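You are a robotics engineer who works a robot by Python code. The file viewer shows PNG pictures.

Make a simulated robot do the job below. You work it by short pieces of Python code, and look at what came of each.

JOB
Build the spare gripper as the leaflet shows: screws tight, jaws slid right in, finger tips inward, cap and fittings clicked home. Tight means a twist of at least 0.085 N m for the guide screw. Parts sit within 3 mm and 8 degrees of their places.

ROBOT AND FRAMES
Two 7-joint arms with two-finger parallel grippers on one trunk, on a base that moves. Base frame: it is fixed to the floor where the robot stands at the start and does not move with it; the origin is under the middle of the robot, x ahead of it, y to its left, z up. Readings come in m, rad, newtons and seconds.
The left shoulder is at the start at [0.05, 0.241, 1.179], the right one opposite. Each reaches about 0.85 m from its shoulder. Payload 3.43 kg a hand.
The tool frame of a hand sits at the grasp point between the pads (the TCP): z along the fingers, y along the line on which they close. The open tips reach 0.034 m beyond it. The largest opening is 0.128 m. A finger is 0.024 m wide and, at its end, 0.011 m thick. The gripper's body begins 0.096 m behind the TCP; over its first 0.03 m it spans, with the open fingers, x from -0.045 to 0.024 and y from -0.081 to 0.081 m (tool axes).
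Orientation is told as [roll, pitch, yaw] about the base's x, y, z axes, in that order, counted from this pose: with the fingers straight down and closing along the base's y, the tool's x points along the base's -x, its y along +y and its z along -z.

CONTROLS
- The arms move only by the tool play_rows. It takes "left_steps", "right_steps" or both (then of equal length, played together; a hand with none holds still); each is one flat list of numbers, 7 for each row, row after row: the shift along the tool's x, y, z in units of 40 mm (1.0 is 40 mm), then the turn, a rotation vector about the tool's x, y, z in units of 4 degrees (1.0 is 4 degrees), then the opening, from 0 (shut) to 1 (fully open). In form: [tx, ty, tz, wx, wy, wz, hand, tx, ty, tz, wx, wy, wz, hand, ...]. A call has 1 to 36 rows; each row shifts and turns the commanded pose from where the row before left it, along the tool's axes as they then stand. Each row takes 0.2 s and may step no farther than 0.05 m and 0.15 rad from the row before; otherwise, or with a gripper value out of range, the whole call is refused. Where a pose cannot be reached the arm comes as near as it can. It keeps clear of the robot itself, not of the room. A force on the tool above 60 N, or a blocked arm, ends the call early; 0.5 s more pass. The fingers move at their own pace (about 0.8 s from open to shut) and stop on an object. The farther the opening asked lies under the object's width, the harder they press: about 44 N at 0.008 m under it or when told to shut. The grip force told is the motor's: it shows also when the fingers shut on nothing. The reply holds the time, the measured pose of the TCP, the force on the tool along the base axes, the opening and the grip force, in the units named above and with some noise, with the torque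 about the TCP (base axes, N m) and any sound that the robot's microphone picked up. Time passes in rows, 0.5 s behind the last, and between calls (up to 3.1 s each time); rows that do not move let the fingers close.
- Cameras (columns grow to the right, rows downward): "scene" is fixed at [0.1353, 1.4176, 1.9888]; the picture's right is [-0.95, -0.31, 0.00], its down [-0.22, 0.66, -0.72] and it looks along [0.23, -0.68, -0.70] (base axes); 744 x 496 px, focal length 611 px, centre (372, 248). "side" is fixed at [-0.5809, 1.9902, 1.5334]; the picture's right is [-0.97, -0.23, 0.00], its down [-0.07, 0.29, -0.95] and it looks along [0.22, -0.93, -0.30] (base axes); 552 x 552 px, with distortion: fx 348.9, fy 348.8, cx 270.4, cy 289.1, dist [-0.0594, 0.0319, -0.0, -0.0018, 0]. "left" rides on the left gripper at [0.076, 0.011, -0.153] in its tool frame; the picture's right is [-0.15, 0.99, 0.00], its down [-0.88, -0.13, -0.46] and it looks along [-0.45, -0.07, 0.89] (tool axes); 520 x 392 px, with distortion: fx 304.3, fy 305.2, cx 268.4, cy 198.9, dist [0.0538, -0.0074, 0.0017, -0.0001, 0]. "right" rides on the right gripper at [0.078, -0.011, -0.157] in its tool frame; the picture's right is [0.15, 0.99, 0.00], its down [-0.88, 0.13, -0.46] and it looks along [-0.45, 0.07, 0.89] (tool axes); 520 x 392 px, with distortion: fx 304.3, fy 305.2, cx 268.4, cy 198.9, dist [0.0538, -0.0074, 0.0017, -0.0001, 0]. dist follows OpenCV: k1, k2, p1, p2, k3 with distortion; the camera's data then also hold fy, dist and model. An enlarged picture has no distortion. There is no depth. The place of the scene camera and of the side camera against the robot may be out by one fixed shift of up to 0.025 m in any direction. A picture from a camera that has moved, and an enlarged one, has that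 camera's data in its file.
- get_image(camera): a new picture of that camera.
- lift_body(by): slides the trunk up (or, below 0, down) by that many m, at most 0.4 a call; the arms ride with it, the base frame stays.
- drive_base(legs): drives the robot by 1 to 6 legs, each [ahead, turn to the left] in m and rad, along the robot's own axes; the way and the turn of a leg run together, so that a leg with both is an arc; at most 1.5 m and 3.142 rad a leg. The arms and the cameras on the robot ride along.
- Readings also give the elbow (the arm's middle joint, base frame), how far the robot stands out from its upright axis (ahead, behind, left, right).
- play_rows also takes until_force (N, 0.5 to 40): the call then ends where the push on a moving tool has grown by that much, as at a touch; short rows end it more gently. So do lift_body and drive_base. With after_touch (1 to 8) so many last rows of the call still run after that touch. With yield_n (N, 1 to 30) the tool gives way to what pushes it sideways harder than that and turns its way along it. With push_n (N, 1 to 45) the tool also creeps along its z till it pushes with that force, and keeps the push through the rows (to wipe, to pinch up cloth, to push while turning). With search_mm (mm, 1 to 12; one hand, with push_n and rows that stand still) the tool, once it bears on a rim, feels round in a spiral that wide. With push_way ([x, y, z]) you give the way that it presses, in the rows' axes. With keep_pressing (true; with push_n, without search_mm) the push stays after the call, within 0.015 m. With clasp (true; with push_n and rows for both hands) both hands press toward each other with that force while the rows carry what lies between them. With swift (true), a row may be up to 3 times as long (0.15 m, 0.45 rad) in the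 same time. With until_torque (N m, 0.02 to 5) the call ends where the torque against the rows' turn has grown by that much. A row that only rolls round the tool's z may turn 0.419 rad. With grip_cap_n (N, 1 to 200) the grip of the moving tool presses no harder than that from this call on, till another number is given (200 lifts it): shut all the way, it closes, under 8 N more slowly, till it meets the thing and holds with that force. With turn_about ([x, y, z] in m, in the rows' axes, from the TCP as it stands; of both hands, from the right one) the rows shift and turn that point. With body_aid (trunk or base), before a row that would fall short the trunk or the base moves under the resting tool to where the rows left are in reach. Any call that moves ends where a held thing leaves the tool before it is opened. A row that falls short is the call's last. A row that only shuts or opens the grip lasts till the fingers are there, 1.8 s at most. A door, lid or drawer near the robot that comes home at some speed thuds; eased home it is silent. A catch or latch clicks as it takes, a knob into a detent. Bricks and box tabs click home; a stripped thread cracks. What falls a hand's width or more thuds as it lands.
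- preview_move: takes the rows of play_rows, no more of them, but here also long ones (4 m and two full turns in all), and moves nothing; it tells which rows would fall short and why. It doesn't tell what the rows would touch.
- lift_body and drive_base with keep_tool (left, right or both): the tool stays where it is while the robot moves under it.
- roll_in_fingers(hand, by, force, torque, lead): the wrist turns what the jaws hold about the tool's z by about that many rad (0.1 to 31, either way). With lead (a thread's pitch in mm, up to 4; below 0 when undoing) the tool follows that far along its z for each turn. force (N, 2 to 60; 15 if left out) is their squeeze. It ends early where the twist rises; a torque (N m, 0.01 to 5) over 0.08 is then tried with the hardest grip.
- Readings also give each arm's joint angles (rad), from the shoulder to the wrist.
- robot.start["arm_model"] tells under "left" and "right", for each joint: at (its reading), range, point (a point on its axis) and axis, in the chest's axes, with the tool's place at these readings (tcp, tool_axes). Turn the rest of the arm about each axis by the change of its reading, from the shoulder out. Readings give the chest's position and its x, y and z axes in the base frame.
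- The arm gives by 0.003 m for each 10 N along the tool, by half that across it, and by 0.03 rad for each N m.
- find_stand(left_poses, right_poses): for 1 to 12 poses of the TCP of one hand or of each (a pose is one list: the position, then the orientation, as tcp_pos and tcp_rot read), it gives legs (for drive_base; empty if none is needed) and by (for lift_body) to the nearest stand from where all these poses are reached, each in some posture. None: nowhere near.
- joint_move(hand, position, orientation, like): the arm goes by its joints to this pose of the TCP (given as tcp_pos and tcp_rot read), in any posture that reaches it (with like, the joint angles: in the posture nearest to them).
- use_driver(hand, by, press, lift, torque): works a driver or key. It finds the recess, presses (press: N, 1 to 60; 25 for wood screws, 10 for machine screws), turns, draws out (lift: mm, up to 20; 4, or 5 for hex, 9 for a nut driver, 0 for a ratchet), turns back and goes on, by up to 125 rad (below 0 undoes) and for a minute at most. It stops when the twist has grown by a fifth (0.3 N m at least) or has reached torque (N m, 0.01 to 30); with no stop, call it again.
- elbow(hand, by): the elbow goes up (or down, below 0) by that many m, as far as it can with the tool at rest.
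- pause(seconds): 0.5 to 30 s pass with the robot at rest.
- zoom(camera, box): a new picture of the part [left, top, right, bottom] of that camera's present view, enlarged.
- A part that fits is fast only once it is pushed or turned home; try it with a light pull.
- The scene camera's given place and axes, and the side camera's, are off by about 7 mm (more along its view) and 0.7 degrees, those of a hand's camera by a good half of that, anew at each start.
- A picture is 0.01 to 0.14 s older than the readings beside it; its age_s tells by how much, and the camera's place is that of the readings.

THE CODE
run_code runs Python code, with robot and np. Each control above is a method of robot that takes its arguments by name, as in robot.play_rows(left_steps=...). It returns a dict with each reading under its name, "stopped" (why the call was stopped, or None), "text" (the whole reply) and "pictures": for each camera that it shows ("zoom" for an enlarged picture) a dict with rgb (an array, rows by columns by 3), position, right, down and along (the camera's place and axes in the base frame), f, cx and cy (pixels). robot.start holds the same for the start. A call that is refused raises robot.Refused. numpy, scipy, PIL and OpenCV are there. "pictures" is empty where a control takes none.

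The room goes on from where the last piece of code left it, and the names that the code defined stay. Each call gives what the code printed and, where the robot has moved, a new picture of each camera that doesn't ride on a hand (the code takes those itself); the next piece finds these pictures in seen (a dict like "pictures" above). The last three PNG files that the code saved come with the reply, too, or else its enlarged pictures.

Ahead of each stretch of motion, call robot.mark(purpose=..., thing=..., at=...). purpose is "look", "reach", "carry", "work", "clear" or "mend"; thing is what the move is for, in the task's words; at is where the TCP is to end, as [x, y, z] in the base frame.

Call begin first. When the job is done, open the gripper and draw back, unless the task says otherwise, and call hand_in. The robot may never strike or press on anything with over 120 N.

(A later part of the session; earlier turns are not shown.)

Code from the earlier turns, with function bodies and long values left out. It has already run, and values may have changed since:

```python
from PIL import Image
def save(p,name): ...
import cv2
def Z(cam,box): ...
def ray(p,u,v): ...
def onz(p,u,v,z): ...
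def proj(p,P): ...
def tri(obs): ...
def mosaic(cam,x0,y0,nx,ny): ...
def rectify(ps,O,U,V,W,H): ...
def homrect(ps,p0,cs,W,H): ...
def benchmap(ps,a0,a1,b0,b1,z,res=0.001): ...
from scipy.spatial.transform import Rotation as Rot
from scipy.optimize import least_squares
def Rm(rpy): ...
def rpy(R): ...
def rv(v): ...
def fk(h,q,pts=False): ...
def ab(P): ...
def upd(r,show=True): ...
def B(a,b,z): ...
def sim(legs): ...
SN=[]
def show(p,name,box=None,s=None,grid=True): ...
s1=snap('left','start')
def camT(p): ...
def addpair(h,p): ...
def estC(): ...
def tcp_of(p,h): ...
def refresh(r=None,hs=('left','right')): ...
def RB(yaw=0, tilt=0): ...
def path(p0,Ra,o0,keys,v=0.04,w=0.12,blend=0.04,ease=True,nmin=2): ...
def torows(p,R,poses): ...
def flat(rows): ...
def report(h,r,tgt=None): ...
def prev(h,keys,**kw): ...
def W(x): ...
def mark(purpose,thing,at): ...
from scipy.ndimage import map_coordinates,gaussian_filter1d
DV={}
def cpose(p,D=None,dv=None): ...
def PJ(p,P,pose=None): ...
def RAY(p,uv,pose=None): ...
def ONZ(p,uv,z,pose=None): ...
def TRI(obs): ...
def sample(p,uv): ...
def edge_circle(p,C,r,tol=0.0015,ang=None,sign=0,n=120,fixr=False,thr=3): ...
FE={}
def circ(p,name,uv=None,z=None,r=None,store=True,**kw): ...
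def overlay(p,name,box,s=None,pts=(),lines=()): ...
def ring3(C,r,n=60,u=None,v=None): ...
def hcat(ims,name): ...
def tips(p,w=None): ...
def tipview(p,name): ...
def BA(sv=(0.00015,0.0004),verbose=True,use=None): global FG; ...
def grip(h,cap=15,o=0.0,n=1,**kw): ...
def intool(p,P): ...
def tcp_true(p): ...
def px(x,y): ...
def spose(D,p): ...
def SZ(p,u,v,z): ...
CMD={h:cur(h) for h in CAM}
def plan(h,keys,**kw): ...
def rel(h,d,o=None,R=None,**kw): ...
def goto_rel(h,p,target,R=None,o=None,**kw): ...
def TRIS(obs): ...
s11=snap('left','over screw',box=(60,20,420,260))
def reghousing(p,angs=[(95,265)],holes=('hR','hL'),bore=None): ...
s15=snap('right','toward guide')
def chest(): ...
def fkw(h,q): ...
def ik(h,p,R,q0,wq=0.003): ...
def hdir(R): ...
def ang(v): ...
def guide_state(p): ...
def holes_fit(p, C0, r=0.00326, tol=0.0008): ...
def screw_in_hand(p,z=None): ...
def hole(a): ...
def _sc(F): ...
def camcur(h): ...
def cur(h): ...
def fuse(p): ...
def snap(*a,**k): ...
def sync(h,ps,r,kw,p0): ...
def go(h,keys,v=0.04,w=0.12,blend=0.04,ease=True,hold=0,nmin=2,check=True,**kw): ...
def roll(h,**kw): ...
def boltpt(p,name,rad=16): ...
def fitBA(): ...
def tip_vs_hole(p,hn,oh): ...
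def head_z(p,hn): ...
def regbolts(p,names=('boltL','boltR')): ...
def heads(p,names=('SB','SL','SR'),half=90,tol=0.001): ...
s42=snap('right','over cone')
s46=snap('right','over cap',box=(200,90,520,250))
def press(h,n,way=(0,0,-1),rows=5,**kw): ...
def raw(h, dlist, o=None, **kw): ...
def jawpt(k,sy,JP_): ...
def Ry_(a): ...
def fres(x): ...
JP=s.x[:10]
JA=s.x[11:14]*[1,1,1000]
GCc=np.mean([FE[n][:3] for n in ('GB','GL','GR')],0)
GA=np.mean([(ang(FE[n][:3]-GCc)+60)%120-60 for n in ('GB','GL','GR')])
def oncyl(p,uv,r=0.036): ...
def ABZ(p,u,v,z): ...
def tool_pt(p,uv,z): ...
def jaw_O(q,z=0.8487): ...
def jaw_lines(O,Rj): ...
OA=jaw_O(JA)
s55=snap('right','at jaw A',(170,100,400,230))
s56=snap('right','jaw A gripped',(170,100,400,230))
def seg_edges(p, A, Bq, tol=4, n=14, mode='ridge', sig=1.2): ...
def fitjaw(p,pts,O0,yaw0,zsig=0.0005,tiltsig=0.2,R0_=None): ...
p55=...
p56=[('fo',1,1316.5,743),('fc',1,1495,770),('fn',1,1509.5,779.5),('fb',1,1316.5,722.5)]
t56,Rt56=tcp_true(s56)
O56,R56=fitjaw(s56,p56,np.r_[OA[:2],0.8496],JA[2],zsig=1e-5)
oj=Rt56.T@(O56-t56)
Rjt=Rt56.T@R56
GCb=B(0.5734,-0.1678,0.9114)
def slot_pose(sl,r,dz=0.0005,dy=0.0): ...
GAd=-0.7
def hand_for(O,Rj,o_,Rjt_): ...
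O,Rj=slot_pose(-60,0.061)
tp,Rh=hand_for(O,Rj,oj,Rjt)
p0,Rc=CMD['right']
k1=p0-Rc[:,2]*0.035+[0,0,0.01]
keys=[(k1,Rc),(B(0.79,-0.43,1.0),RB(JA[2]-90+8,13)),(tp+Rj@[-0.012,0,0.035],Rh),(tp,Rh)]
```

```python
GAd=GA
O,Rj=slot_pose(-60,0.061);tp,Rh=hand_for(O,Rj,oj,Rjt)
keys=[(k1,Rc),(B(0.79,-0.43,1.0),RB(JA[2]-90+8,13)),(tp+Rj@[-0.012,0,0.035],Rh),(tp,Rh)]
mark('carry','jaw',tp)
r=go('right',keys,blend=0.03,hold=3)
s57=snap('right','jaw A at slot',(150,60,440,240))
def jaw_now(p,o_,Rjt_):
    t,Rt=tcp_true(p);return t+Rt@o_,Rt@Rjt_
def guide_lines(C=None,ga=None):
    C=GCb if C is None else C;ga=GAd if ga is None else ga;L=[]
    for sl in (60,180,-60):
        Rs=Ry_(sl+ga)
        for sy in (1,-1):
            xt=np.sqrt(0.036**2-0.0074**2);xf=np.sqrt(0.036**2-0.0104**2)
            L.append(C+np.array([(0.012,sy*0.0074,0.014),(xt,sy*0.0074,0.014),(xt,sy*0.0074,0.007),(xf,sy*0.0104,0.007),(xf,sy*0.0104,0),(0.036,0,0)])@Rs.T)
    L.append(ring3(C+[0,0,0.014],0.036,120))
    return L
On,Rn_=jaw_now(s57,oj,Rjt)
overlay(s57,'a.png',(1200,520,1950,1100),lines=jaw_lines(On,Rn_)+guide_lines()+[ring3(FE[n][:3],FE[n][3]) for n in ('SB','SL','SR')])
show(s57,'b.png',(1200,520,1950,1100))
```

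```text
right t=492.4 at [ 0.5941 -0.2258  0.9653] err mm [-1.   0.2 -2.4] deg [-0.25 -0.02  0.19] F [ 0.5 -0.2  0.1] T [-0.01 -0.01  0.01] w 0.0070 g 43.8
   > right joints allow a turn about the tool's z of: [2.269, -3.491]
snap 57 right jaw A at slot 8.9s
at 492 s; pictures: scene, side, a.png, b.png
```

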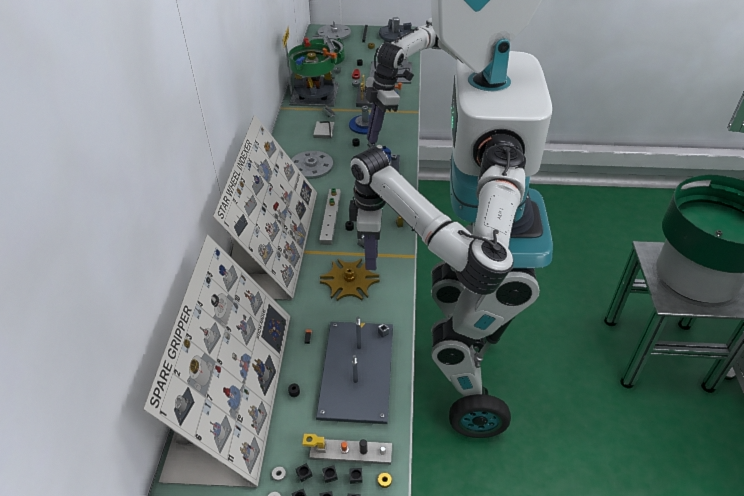

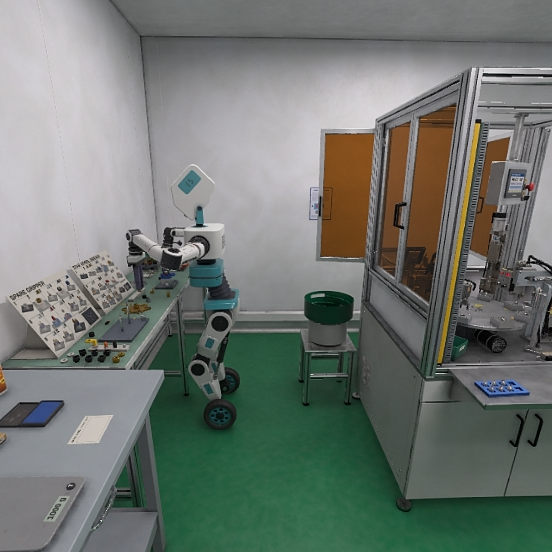

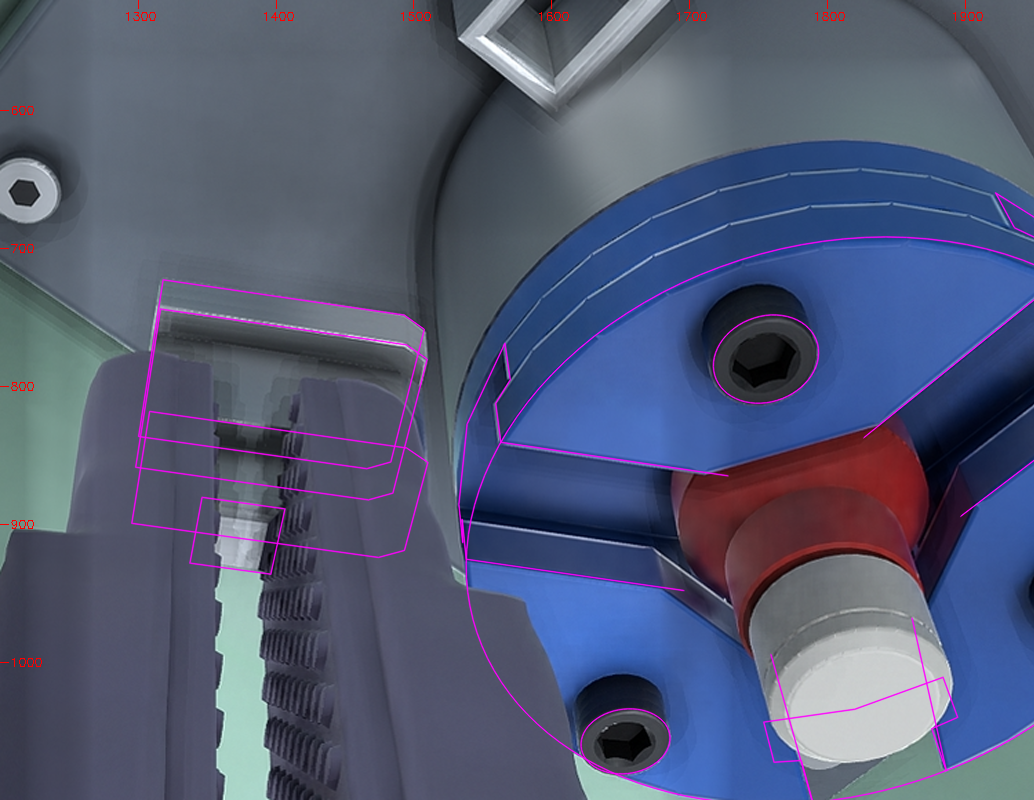

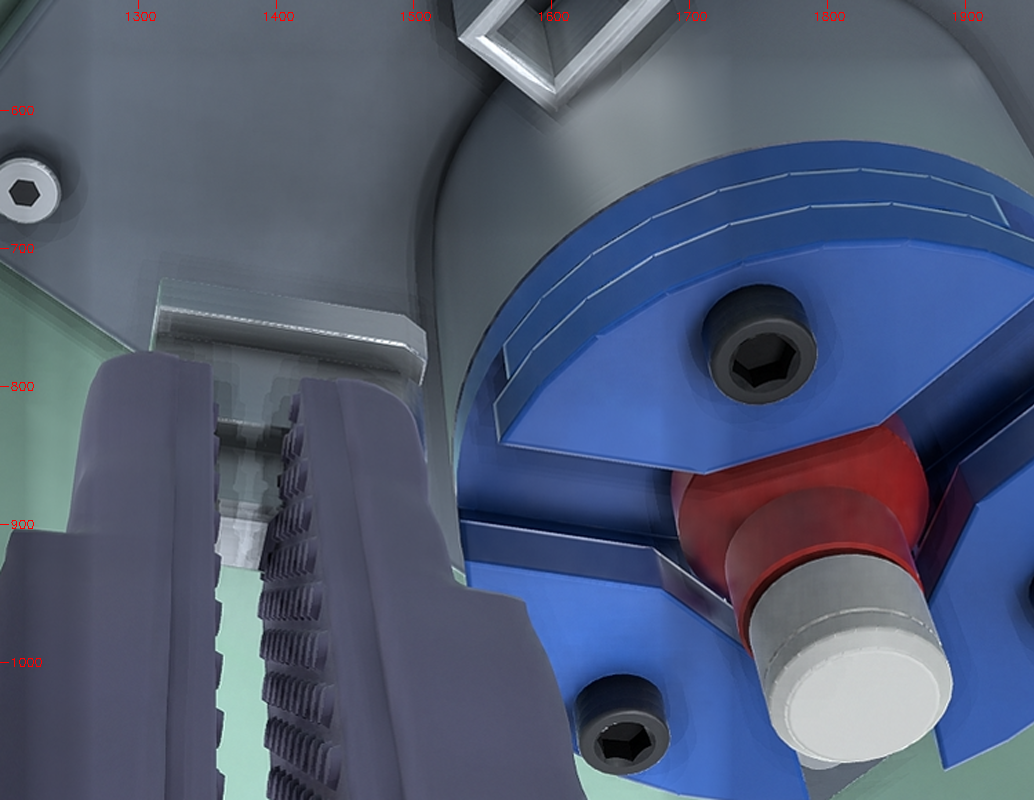

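```python
def in_slot(p,sl,o_,Rjt_):
    On,Rn_=jaw_now(p,o_,Rjt_);Rs_=Ry_(sl+GAd+180);q=Rs_.T@(On-GCb);w=np.degrees(Rot.from_matrix(Rs_.T@Rn_).as_rotvec())
    nose=Rs_.T@(On+Rn_@[JP[1],0,0]-GCb)
    print('jaw in slot frame mm',np.round(q*1000,2),'nose',np.round(nose*1000,2),'rot deg',np.round(w,2));return q,w
in_slot(s57,-60,oj,Rjt)
heads(s57,('SB','SR'));regbolts(s57);fitBA()
print({n:ab(FE[n][:3]) for n in ('SB','SL','SR')},DV[57]*1000)
c=np.mean([FE[n][:3] for n in ('SB','SL','SR')],0);print('heads centre',ab(c),[round(ang(FE[n][:3]-c),2) for n in ('SB','SL','SR')])
in_slot(s57,-60,oj,Rjt)
On,Rn_=jaw_now(s57,oj,Rjt)
overlay(s57,'a.png',(1440,700,1760,1000),lines=jaw_lines(On,Rn_)+guide_lines())
```

```text
jaw in slot frame mm [-60.52   0.91  -1.9 ] nose [-42.64   0.97  -1.97] rot deg [0.1  0.23 0.2 ]
SB        s57 [ 0.6017 -0.1682  0.9309] r 4.74 rms 0.03 n 54
SR        s57 [ 0.5597 -0.1924  0.9309] r 4.74 rms 0.02 n 59
boltL s57 [1795.2 1085.2] pred [1797.  1063.8] area 550
boltR s57 [1217.3  659.5] pred [1218.1  659.6] area 321
cost 102.0 FG [ 0.7  11.74 33.8 ] tips rms 0.7
left [ -2.64  -0.08 -13.26   5.74  -1.52  -7.01] sd [0.23 0.34 0.39 1.27 0.98 0.66]
right [-2.73 -0.51  1.17 -1.46 -3.02 -0.8 ] sd [0.16 0.26 0.38 0.83 0.72 0.61]
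{'SB': array([ 0.6015, -0.1682,  0.931 ]), 'SL': array([ 0.5596, -0.144 ,  0.931 ]), 'SR': array([ 0.5595, -0.1924,  0.931 ])} [ 0.14673 -0.08808 -0.01939 -0.0036   0.02648 -0.05414]
heads centre [ 0.5735 -0.1682  0.931 ] [np.float64(-0.03), np.float64(119.96), np.float64(-120.12)]
jaw in slot frame mm [-60.38   1.01  -1.95] nose [-42.51   1.08  -2.02] rot deg [0.1  0.23 0.2 ]
at 492 s; pictures: a.png
```

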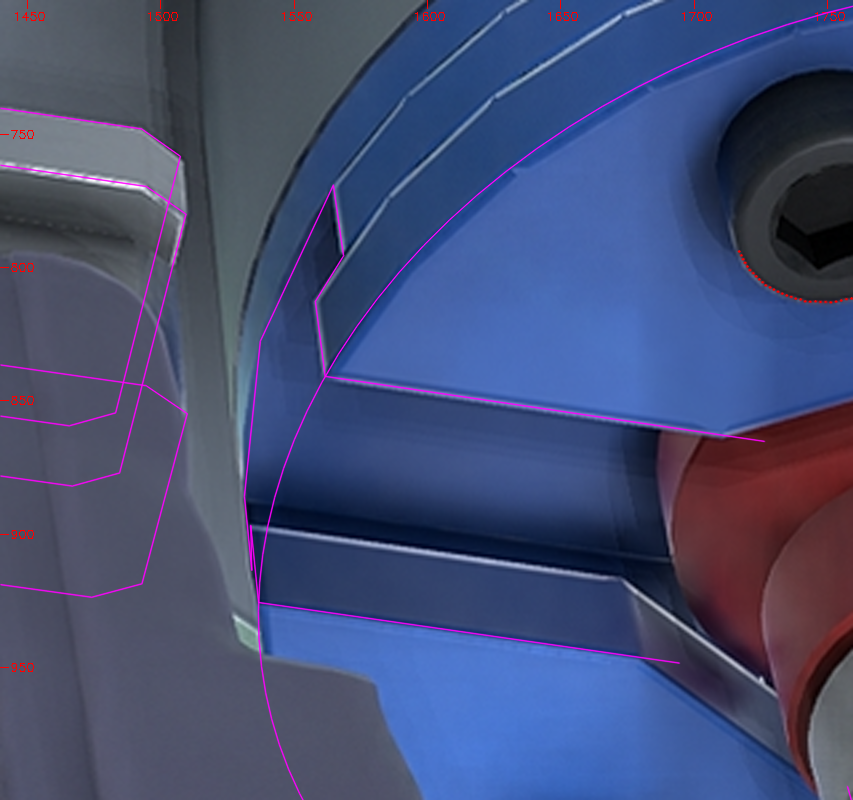

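```python
def to_slot(h,p,sl,r,o_,Rjt_,dz=0.0006,dy=0.0,rot=True,**kw):
    O,Rj=slot_pose(sl,r,dz,dy)
    if rot: tp,Rh=hand_for(O,Rj,o_,Rjt_)
    else:
        Rh=tcp_true(p)[1];tp=O-Rh@o_
    return goto_rel(h,p,tp,R=Rh,**kw)
r=to_slot('right',s57,-60,0.056,oj,Rjt,v=0.004,hold=2)
s58=snap('right','jaw A at mouth',(150,60,440,240))
heads(s58,('SB','SR'));regbolts(s58,('boltR',));fitBA()
in_slot(s58,-60,oj,Rjt)
On,Rn_=jaw_now(s58,oj,Rjt)
overlay(s58,'a.png',(1400,700,1720,1000),lines=jaw_lines(On,Rn_)+guide_lines())
```

```text
right t=493.5 at [ 0.5939 -0.2224  0.968 ] err mm [ 0.2 -0.5 -1.9] deg [-0.11 -0.13 -0.13] F [-0.3 -0.7 -1.1] T [-0.03  0.04  0.01] w 0.0070 g 43.7
   > right joints allow a turn about the tool's z of: [2.269, -3.665]
snap 58 right jaw A at mouth 8.5s
SB        s58 [ 0.601  -0.1692  0.931 ] r 4.76 rms 0.03 n 45
SR        s58 [ 0.5591 -0.1932  0.931 ] r 4.73 rms 0.02 n 60
boltR s58 [1199.6  636.1] pred [1200.8  640.2] area 322
cost 103.6 FG [ 0.69 11.74 33.83] tips rms 0.69
left [ -2.65  -0.1  -13.22   5.76  -1.52  -6.99] sd [0.23 0.34 0.39 1.27 0.98 0.66]
right [-2.71 -0.54  1.22 -1.53 -3.03 -0.78] sd [0.16 0.26 0.38 0.82 0.72 0.61]
jaw in slot frame mm [-56.94  -1.23   1.41] nose [-39.06  -1.32   1.42] rot deg [-0.15 -0.02 -0.27]
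at 494 s; pictures: scene, side, a.png
```

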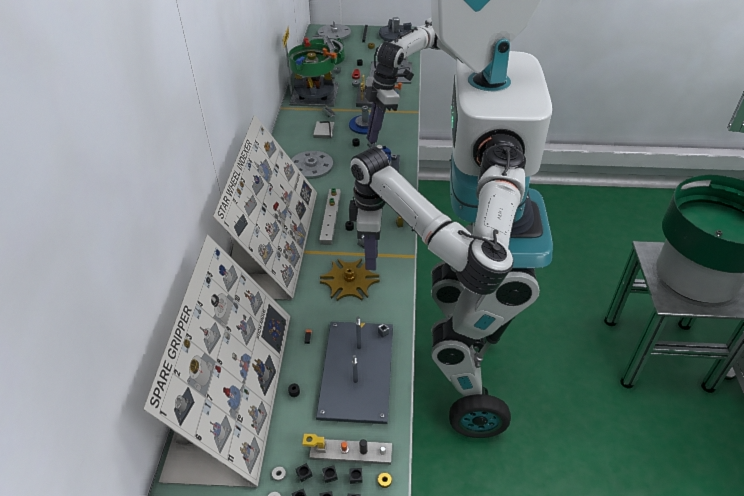

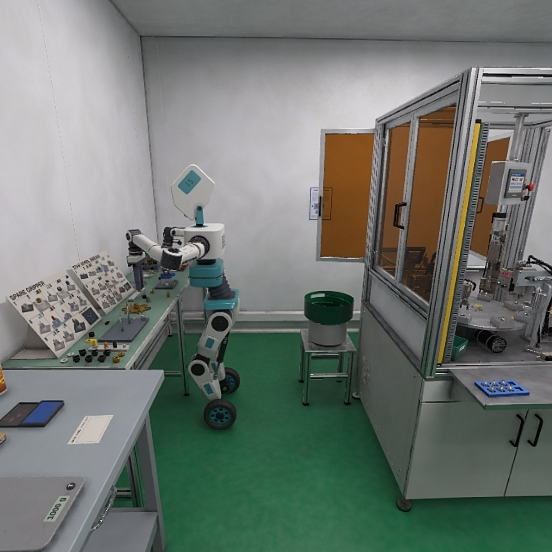

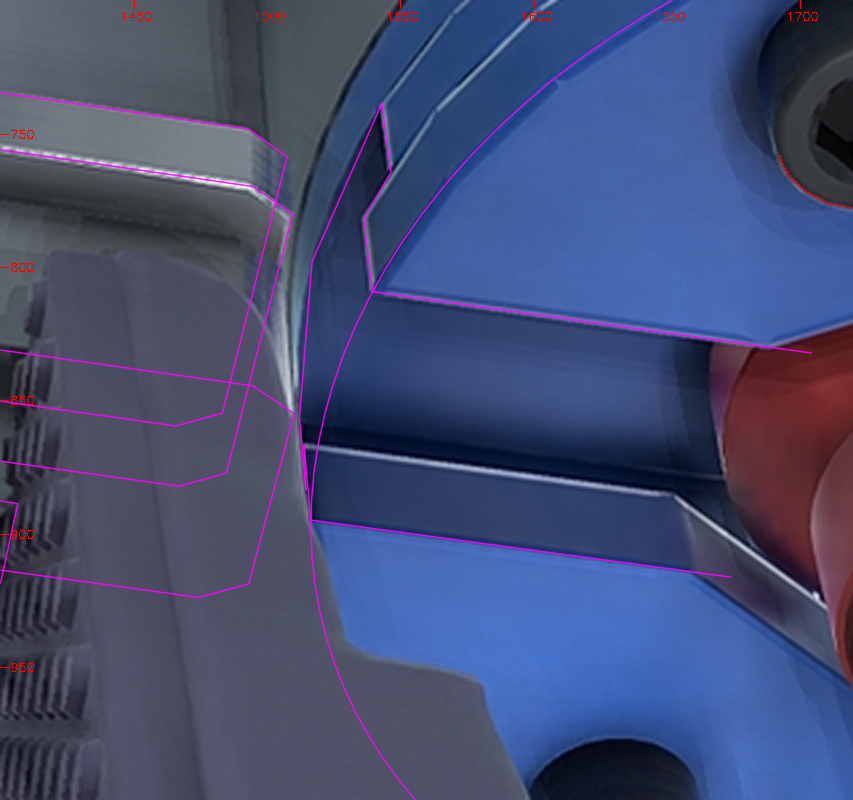

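```python
r=to_slot('right',s58,-60,0.0548,oj,Rjt,dz=0.0007,dy=-0.0001,rot=False,v=0.004,hold=1)
s59=snap('right','jaw A at mouth',(150,60,440,240))
heads(s59,('SB','SR'));regbolts(s59,('boltR',));fitBA()
in_slot(s59,-60,oj,Rjt)
On,Rn_=jaw_now(s59,oj,Rjt)
overlay(s59,'a.png',(1400,700,1720,1000),lines=jaw_lines(On,Rn_)+guide_lines())
```

```text
right t=494.2 at [ 0.5916 -0.2203  0.9691] err mm [-0.1  0.4  0.1] deg [-0.13 -0.05 -0.02] F [-0.1  0.3 -1.3] T [0.   0.01 0.04] w 0.0070 g 44.6
   > right joints allow a turn about the tool's z of: [2.269, -3.665]
snap 59 right jaw A at mouth 8.6s
SB        s59 [ 0.6009 -0.1679  0.9309] r 4.92 rms 0.03 n 32
SR        s59 [ 0.5587 -0.192   0.9309] r 4.78 rms 0.02 n 60
boltR s59 [1187.1  638.3] pred [1183.7  640.7] area 320
cost 106.0 FG [ 0.69 11.74 33.87] tips rms 0.69
left [ -2.66  -0.12 -13.18   5.78  -1.51  -6.96] sd [0.23 0.34 0.39 1.27 0.98 0.66]
right [-2.71 -0.54  1.26 -1.44 -3.05 -0.73] sd [0.16 0.26 0.37 0.81 0.72 0.61]
jaw in slot frame mm [-54.93  -0.29   1.6 ] nose [-37.06  -0.36   1.59] rot deg [-0.08  0.01 -0.21]
at 494 s; pictures: scene, side, a.png
```

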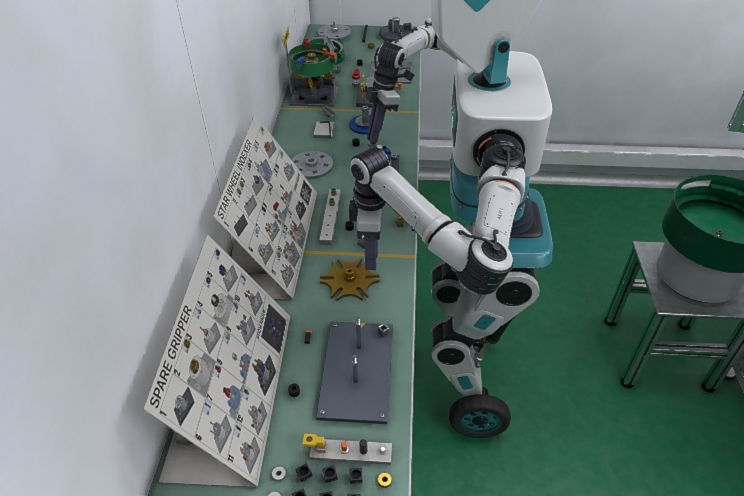

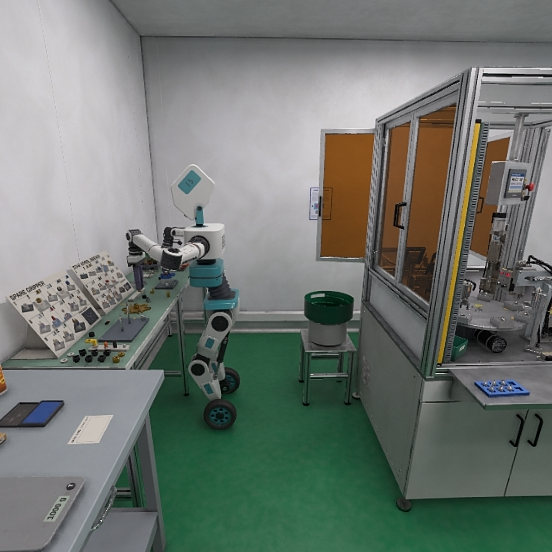

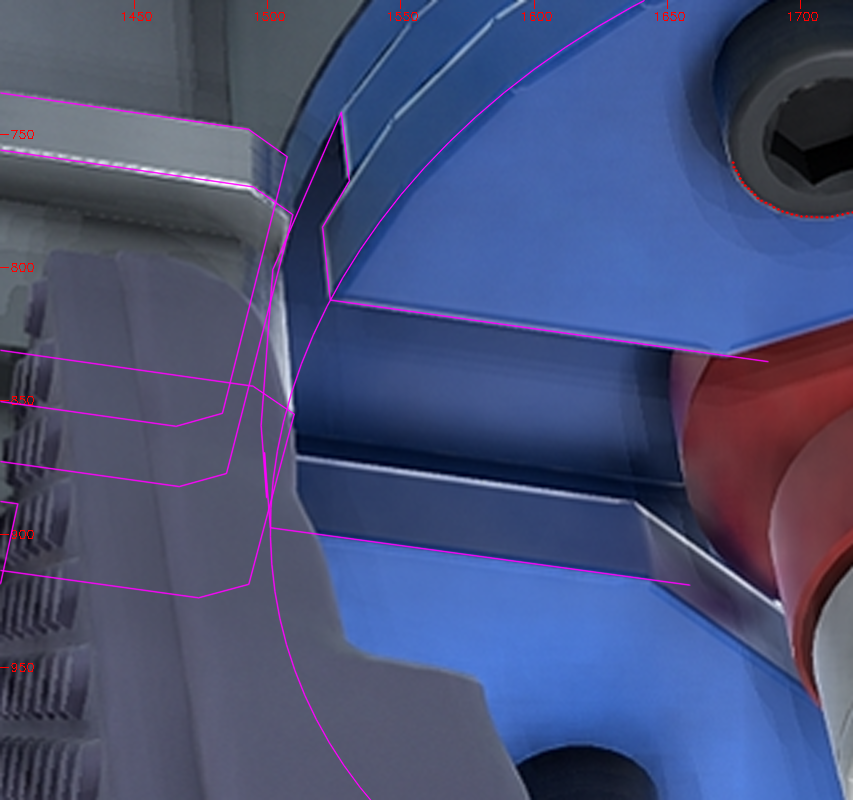

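```python
def slide(h,sl,pre,dist,uf=5,step=0.002,**kw):
    Rs_=Ry_(sl+GAd+180);n=int(np.ceil(dist/step))
    dl=([Rs_@np.array(pre)/1000,np.zeros(3)] if pre is not None else [])+[Rs_@np.array([dist/n,0,0])]*n
    z0=cur(h)[0];r=raw(h,dl,until_force=uf,**kw)
    print('slot frame: moved',np.round(Rs_.T@(cur(h)[0]-z0)*1000,1),'F',np.round(Rs_.T@np.array(r[h+'_wrist_force']),1),'T',np.round(Rs_.T@np.array(r[h+'_ft_torque']),2));return r
O,Rj=slot_pose(-60,0.0306);tp,Rh=hand_for(O,Rj,oj,Rjt)
mark('work','jaw',tp)
r=slide('right',-60,(0.3,0.3,-1.05),0.026,uf=5)
s60=snap('right','jaw A in',(150,60,440,240))
On,Rn_=jaw_now(s60,oj,Rjt);in_slot(s60,-60,oj,Rjt)
overlay(s60,'a.png',(1200,600,1800,1050),lines=jaw_lines(On,Rn_)+guide_lines())
```

```text
right t=497.5 at [ 0.5801 -0.1981  0.966 ] F [ 0.2 -1.4 -0.7] T [-0.05 -0.02  0.  ] w 0.0070 g 43.6
   > right joints allow a turn about the tool's z of: [2.269, -3.665]
moved mm [-11.5  22.2  -3.1] mean force None
slot frame: moved [25.  -0.8 -3.1] F [-1.3  0.5 -0.7] T [0.01 0.05 0.  ]
snap 60 right jaw A in 7.5s
jaw in slot frame mm [-29.49  -0.59  -1.14] nose [-11.61  -0.69  -1.18] rot deg [-0.13  0.15 -0.33]
at 498 s; pictures: scene, side, a.png
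```

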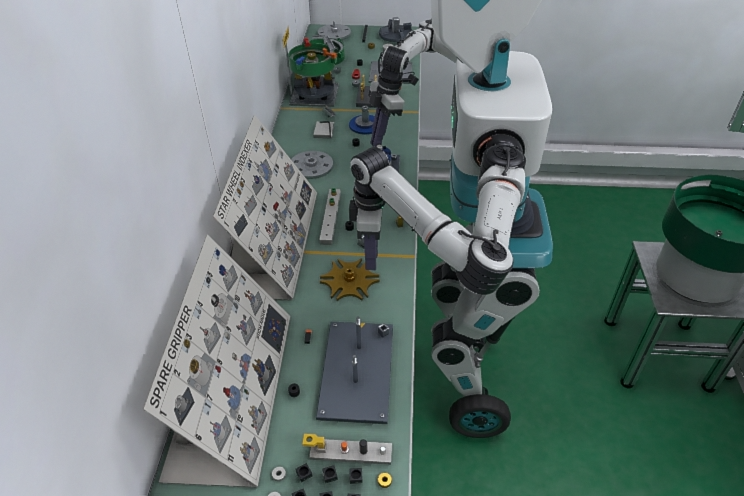

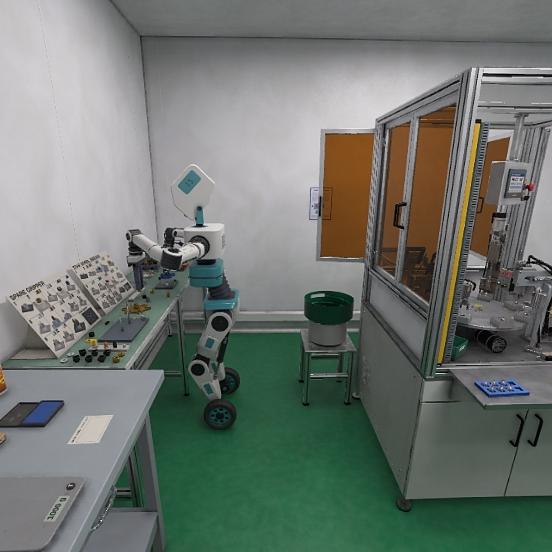

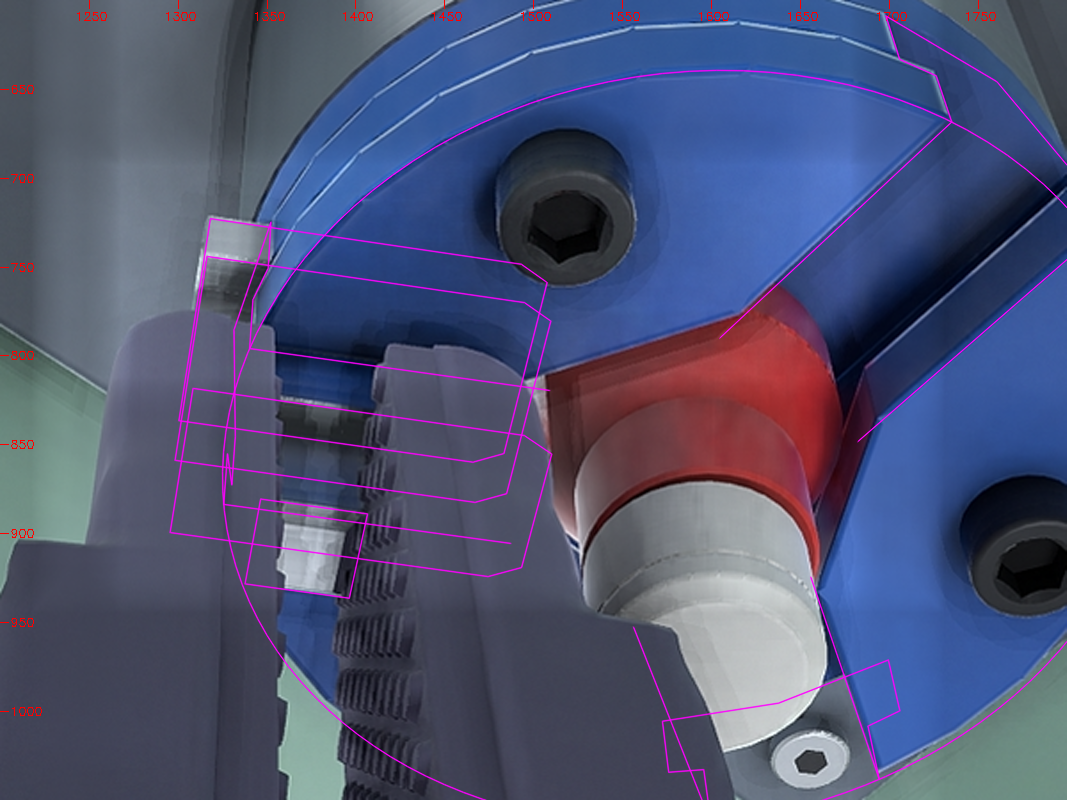

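```python
heads(s60,('SR','SL'));fitBA();in_slot(s60,-60,oj,Rjt)
r=slide('right',-60,None,0.004,uf=4,step=0.0007)
s61=snap('right','jaw A in',(150,60,440,240))
heads(s61,('SR','SL'));fitBA();in_slot(s61,-60,oj,Rjt)
On,Rn_=jaw_now(s61,oj,Rjt)
overlay(s61,'a.png',(1250,650,1700,1000),lines=jaw_lines(On,Rn_)+guide_lines())
```

```text
SR        s60 [ 0.5592 -0.1926  0.9309] r 4.69 rms 0.03 n 59
SL        s60 [ 0.5592 -0.1444  0.9309] r 4.71 rms 0.02 n 60
cost 107.4 FG [ 0.69 11.75 33.88] tips rms 0.68
left [ -2.68  -0.14 -13.17   5.75  -1.48  -6.95] sd [0.23 0.34 0.39 1.27 0.98 0.65]
right [-2.71 -0.55  1.27 -1.53 -3.01 -0.72] sd [0.16 0.26 0.37 0.81 0.72 0.61]
jaw in slot frame mm [-29.51  -0.74  -0.65] nose [-11.63  -0.84  -0.7 ] rot deg [-0.14  0.14 -0.33]
right t=498.9 at [ 0.5804 -0.1977  0.966 ] F [ 0.7 -2.   0.1] T [-0.08 -0.01 -0.03] w 0.0070 g 43.9
   > right joints allow a turn about the tool's z of: [2.269, -3.665]
   > stopped in row 5 (right hand): the force on the tool changed by as much as was asked; the commanded pose now lies on the row's line, as far along as the tool got
   STOPPED stopped in row 5 (right hand): the force on the tool changed by as much as was asked; the commanded pose now lies on the row's line, as far along as the tool got
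moved mm [ 0.3  0.4 -0. ] mean force None
slot frame: moved [ 0.2 -0.4 -0. ] F [-2.1  0.4  0.1] T [ 0.03  0.07 -0.03]
snap 61 right jaw A in 8.2s
SR        s61 [ 0.5592 -0.1925  0.9308] r 4.68 rms 0.02 n 59
SL        s61 [ 0.5593 -0.1443  0.9308] r 4.70 rms 0.02 n 60
cost 108.5 FG [ 0.7  11.75 33.89] tips rms 0.68
left [ -2.7   -0.15 -13.16   5.72  -1.45  -6.95] sd [0.23 0.34 0.38 1.27 0.98 0.65]
right [-2.71 -0.55  1.28 -1.6  -2.99 -0.72] sd [0.16 0.26 0.37 0.81 0.72 0.61]
jaw in slot frame mm [-29.29  -1.09  -0.76] nose [-11.42  -1.19  -0.8 ] rot deg [-0.11  0.12 -0.29]
at 499 s; pictures: scene, side, a.png
```

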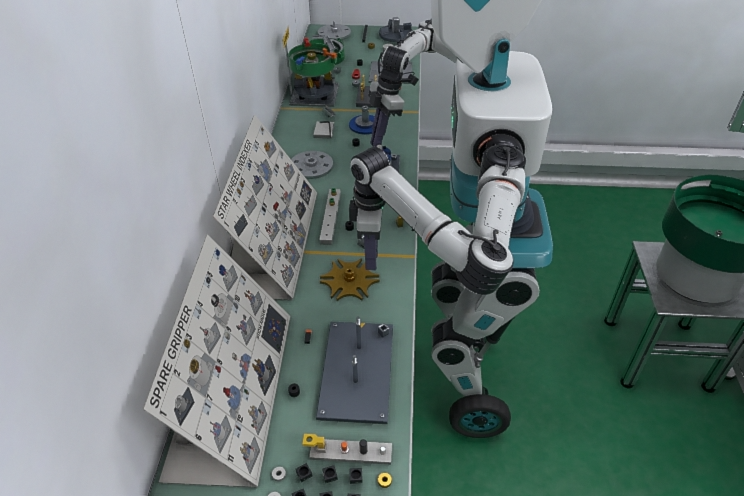

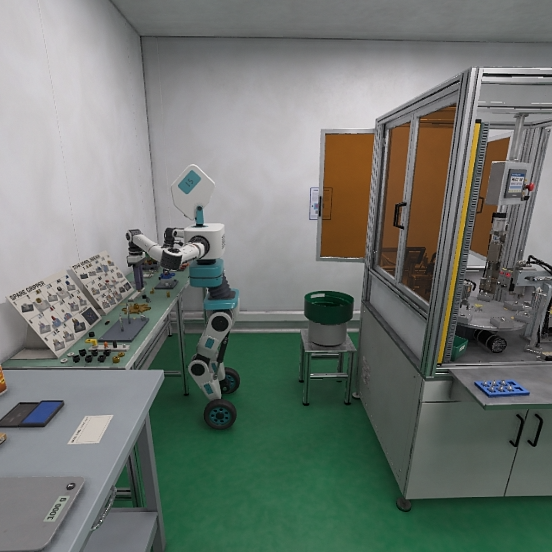

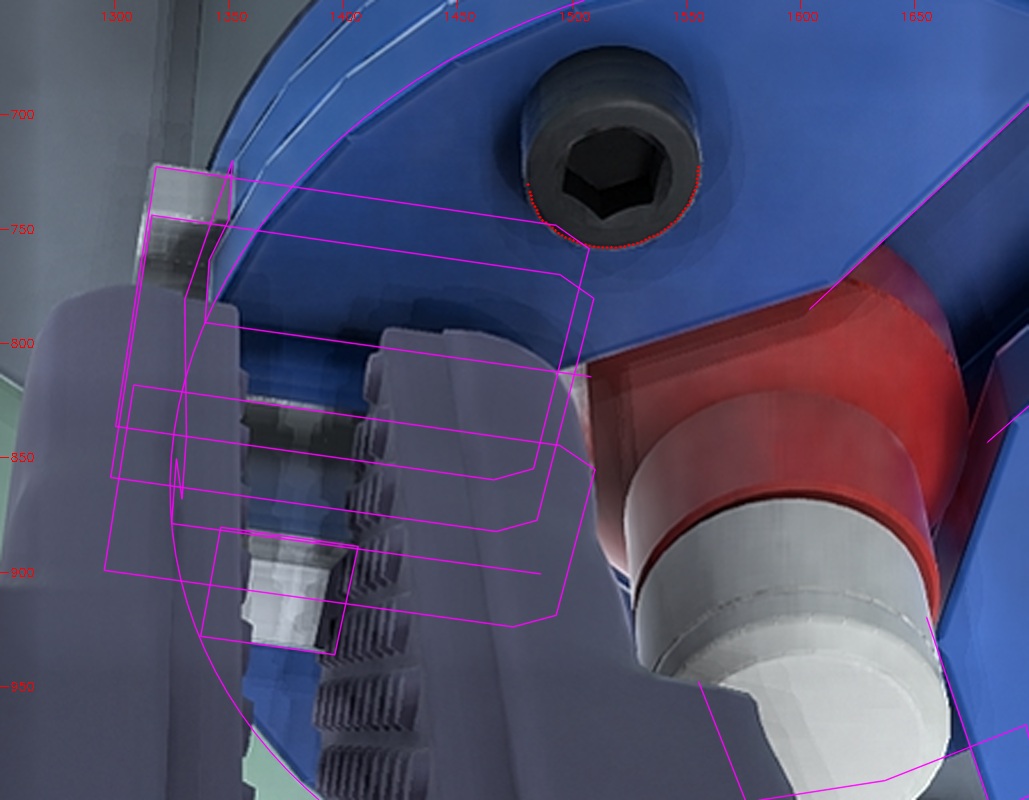

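```python
def crop_at(p,P,half=0.035,size=360):
    q=PJ(p,P);d=np.linalg.norm(cpose(p)[0]-P);hp=half*p['f']/d
    H_,W_=p['rgb'].shape[:2]
    if not(0<q[0]<W_ and 0<q[1]<H_) or (P-cpose(p)[0])@cpose(p)[1][:,2]<0: return None
    if p['rgb'][int(q[1]),int(q[0])].sum()==0: return None
    M=np.array([[size/2/hp,0,size/2-q[0]*size/2/hp],[0,size/2/hp,size/2-q[1]*size/2/hp]])
    c=cv2.warpAffine(p['rgb'],M,(size,size),flags=cv2.INTER_CUBIC)
    cv2.putText(c,'s%d %s d%.2f (%d,%d)'%(p['id'],p['h'][0],d,q[0],q[1]),(4,14),0,0.5,(255,255,0),1);return c
def sheet(P,name,ids=None,half=0.035,size=300,cols=5,mx=15):
    ims=[c for c in (crop_at(SN[i],P,half,size) for i in (ids or range(len(SN)))) if c is not None];print(len(ims))
    ims=ims[:mx];ims+=[np.zeros((size,size,3),np.uint8)]*(-len(ims)%cols)
    Image.fromarray(np.vstack([np.hstack(ims[i:i+cols]) for i in range(0,len(ims),cols)])).save(name)
sheet(B(0.505,0.07,0.865),'a.png');sheet(B(0.62,0.0,0.865),'b.png');sheet(B(0.92,-0.19,0.865),'c.png')
```

```text
1
4
4
at 499 s; pictures: a.png, b.png, c.png
```

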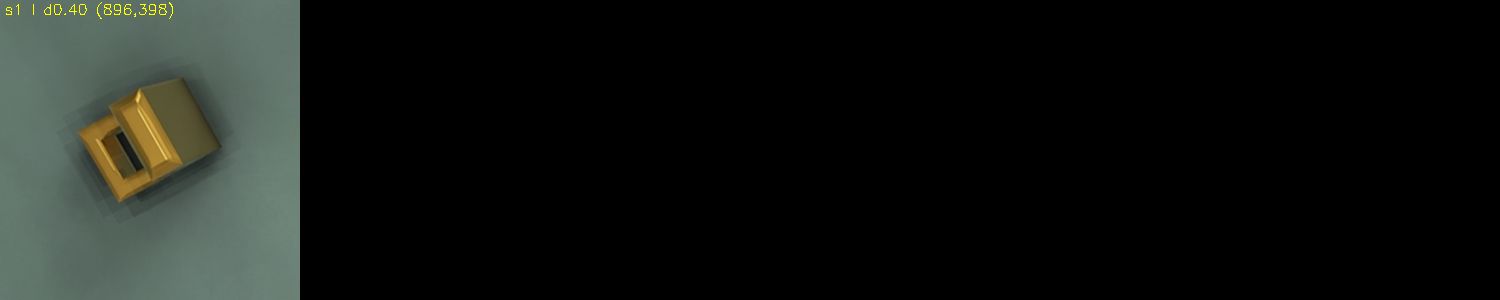

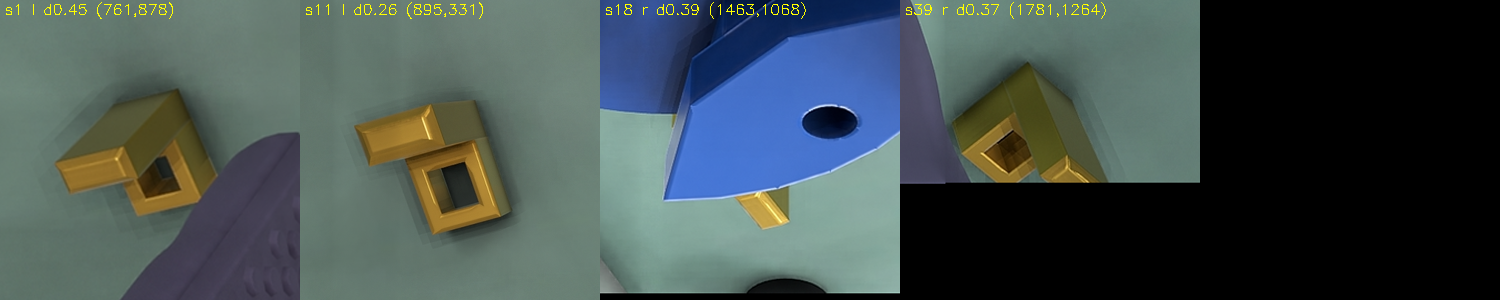

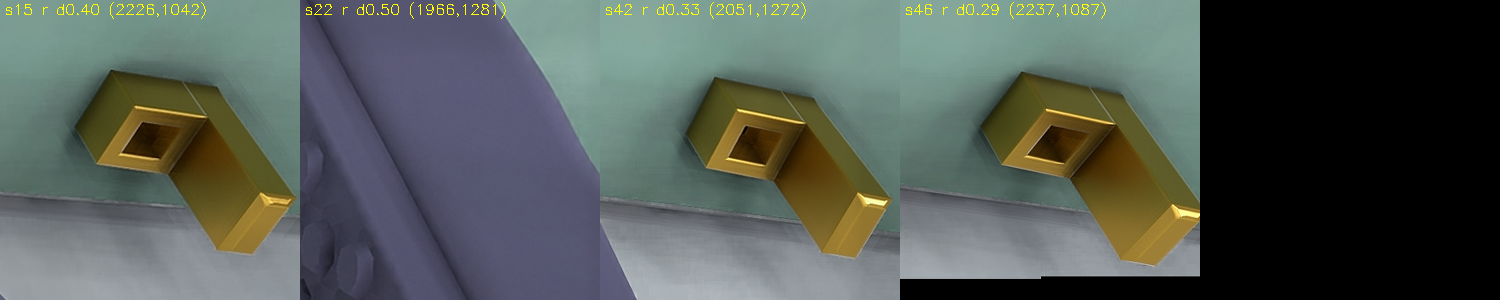

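```python
hcat([show(s11,None,(700,230,1000,500),3),show(s1,None,(640,790,860,988),4.09)],'a.png')
hcat([show(s46,None,(2130,980,2430,1280),2.7),show(s42,None,(1950,1170,2230,1470),2.7)],'b.png')
hcat([show(s1,None,(810,320,980,490),4.5),show(s15,None,(2140,950,2380,1190),3.1875)],'c.png')
```

```text
at 499 s; pictures: a.png, b.png, c.png
```

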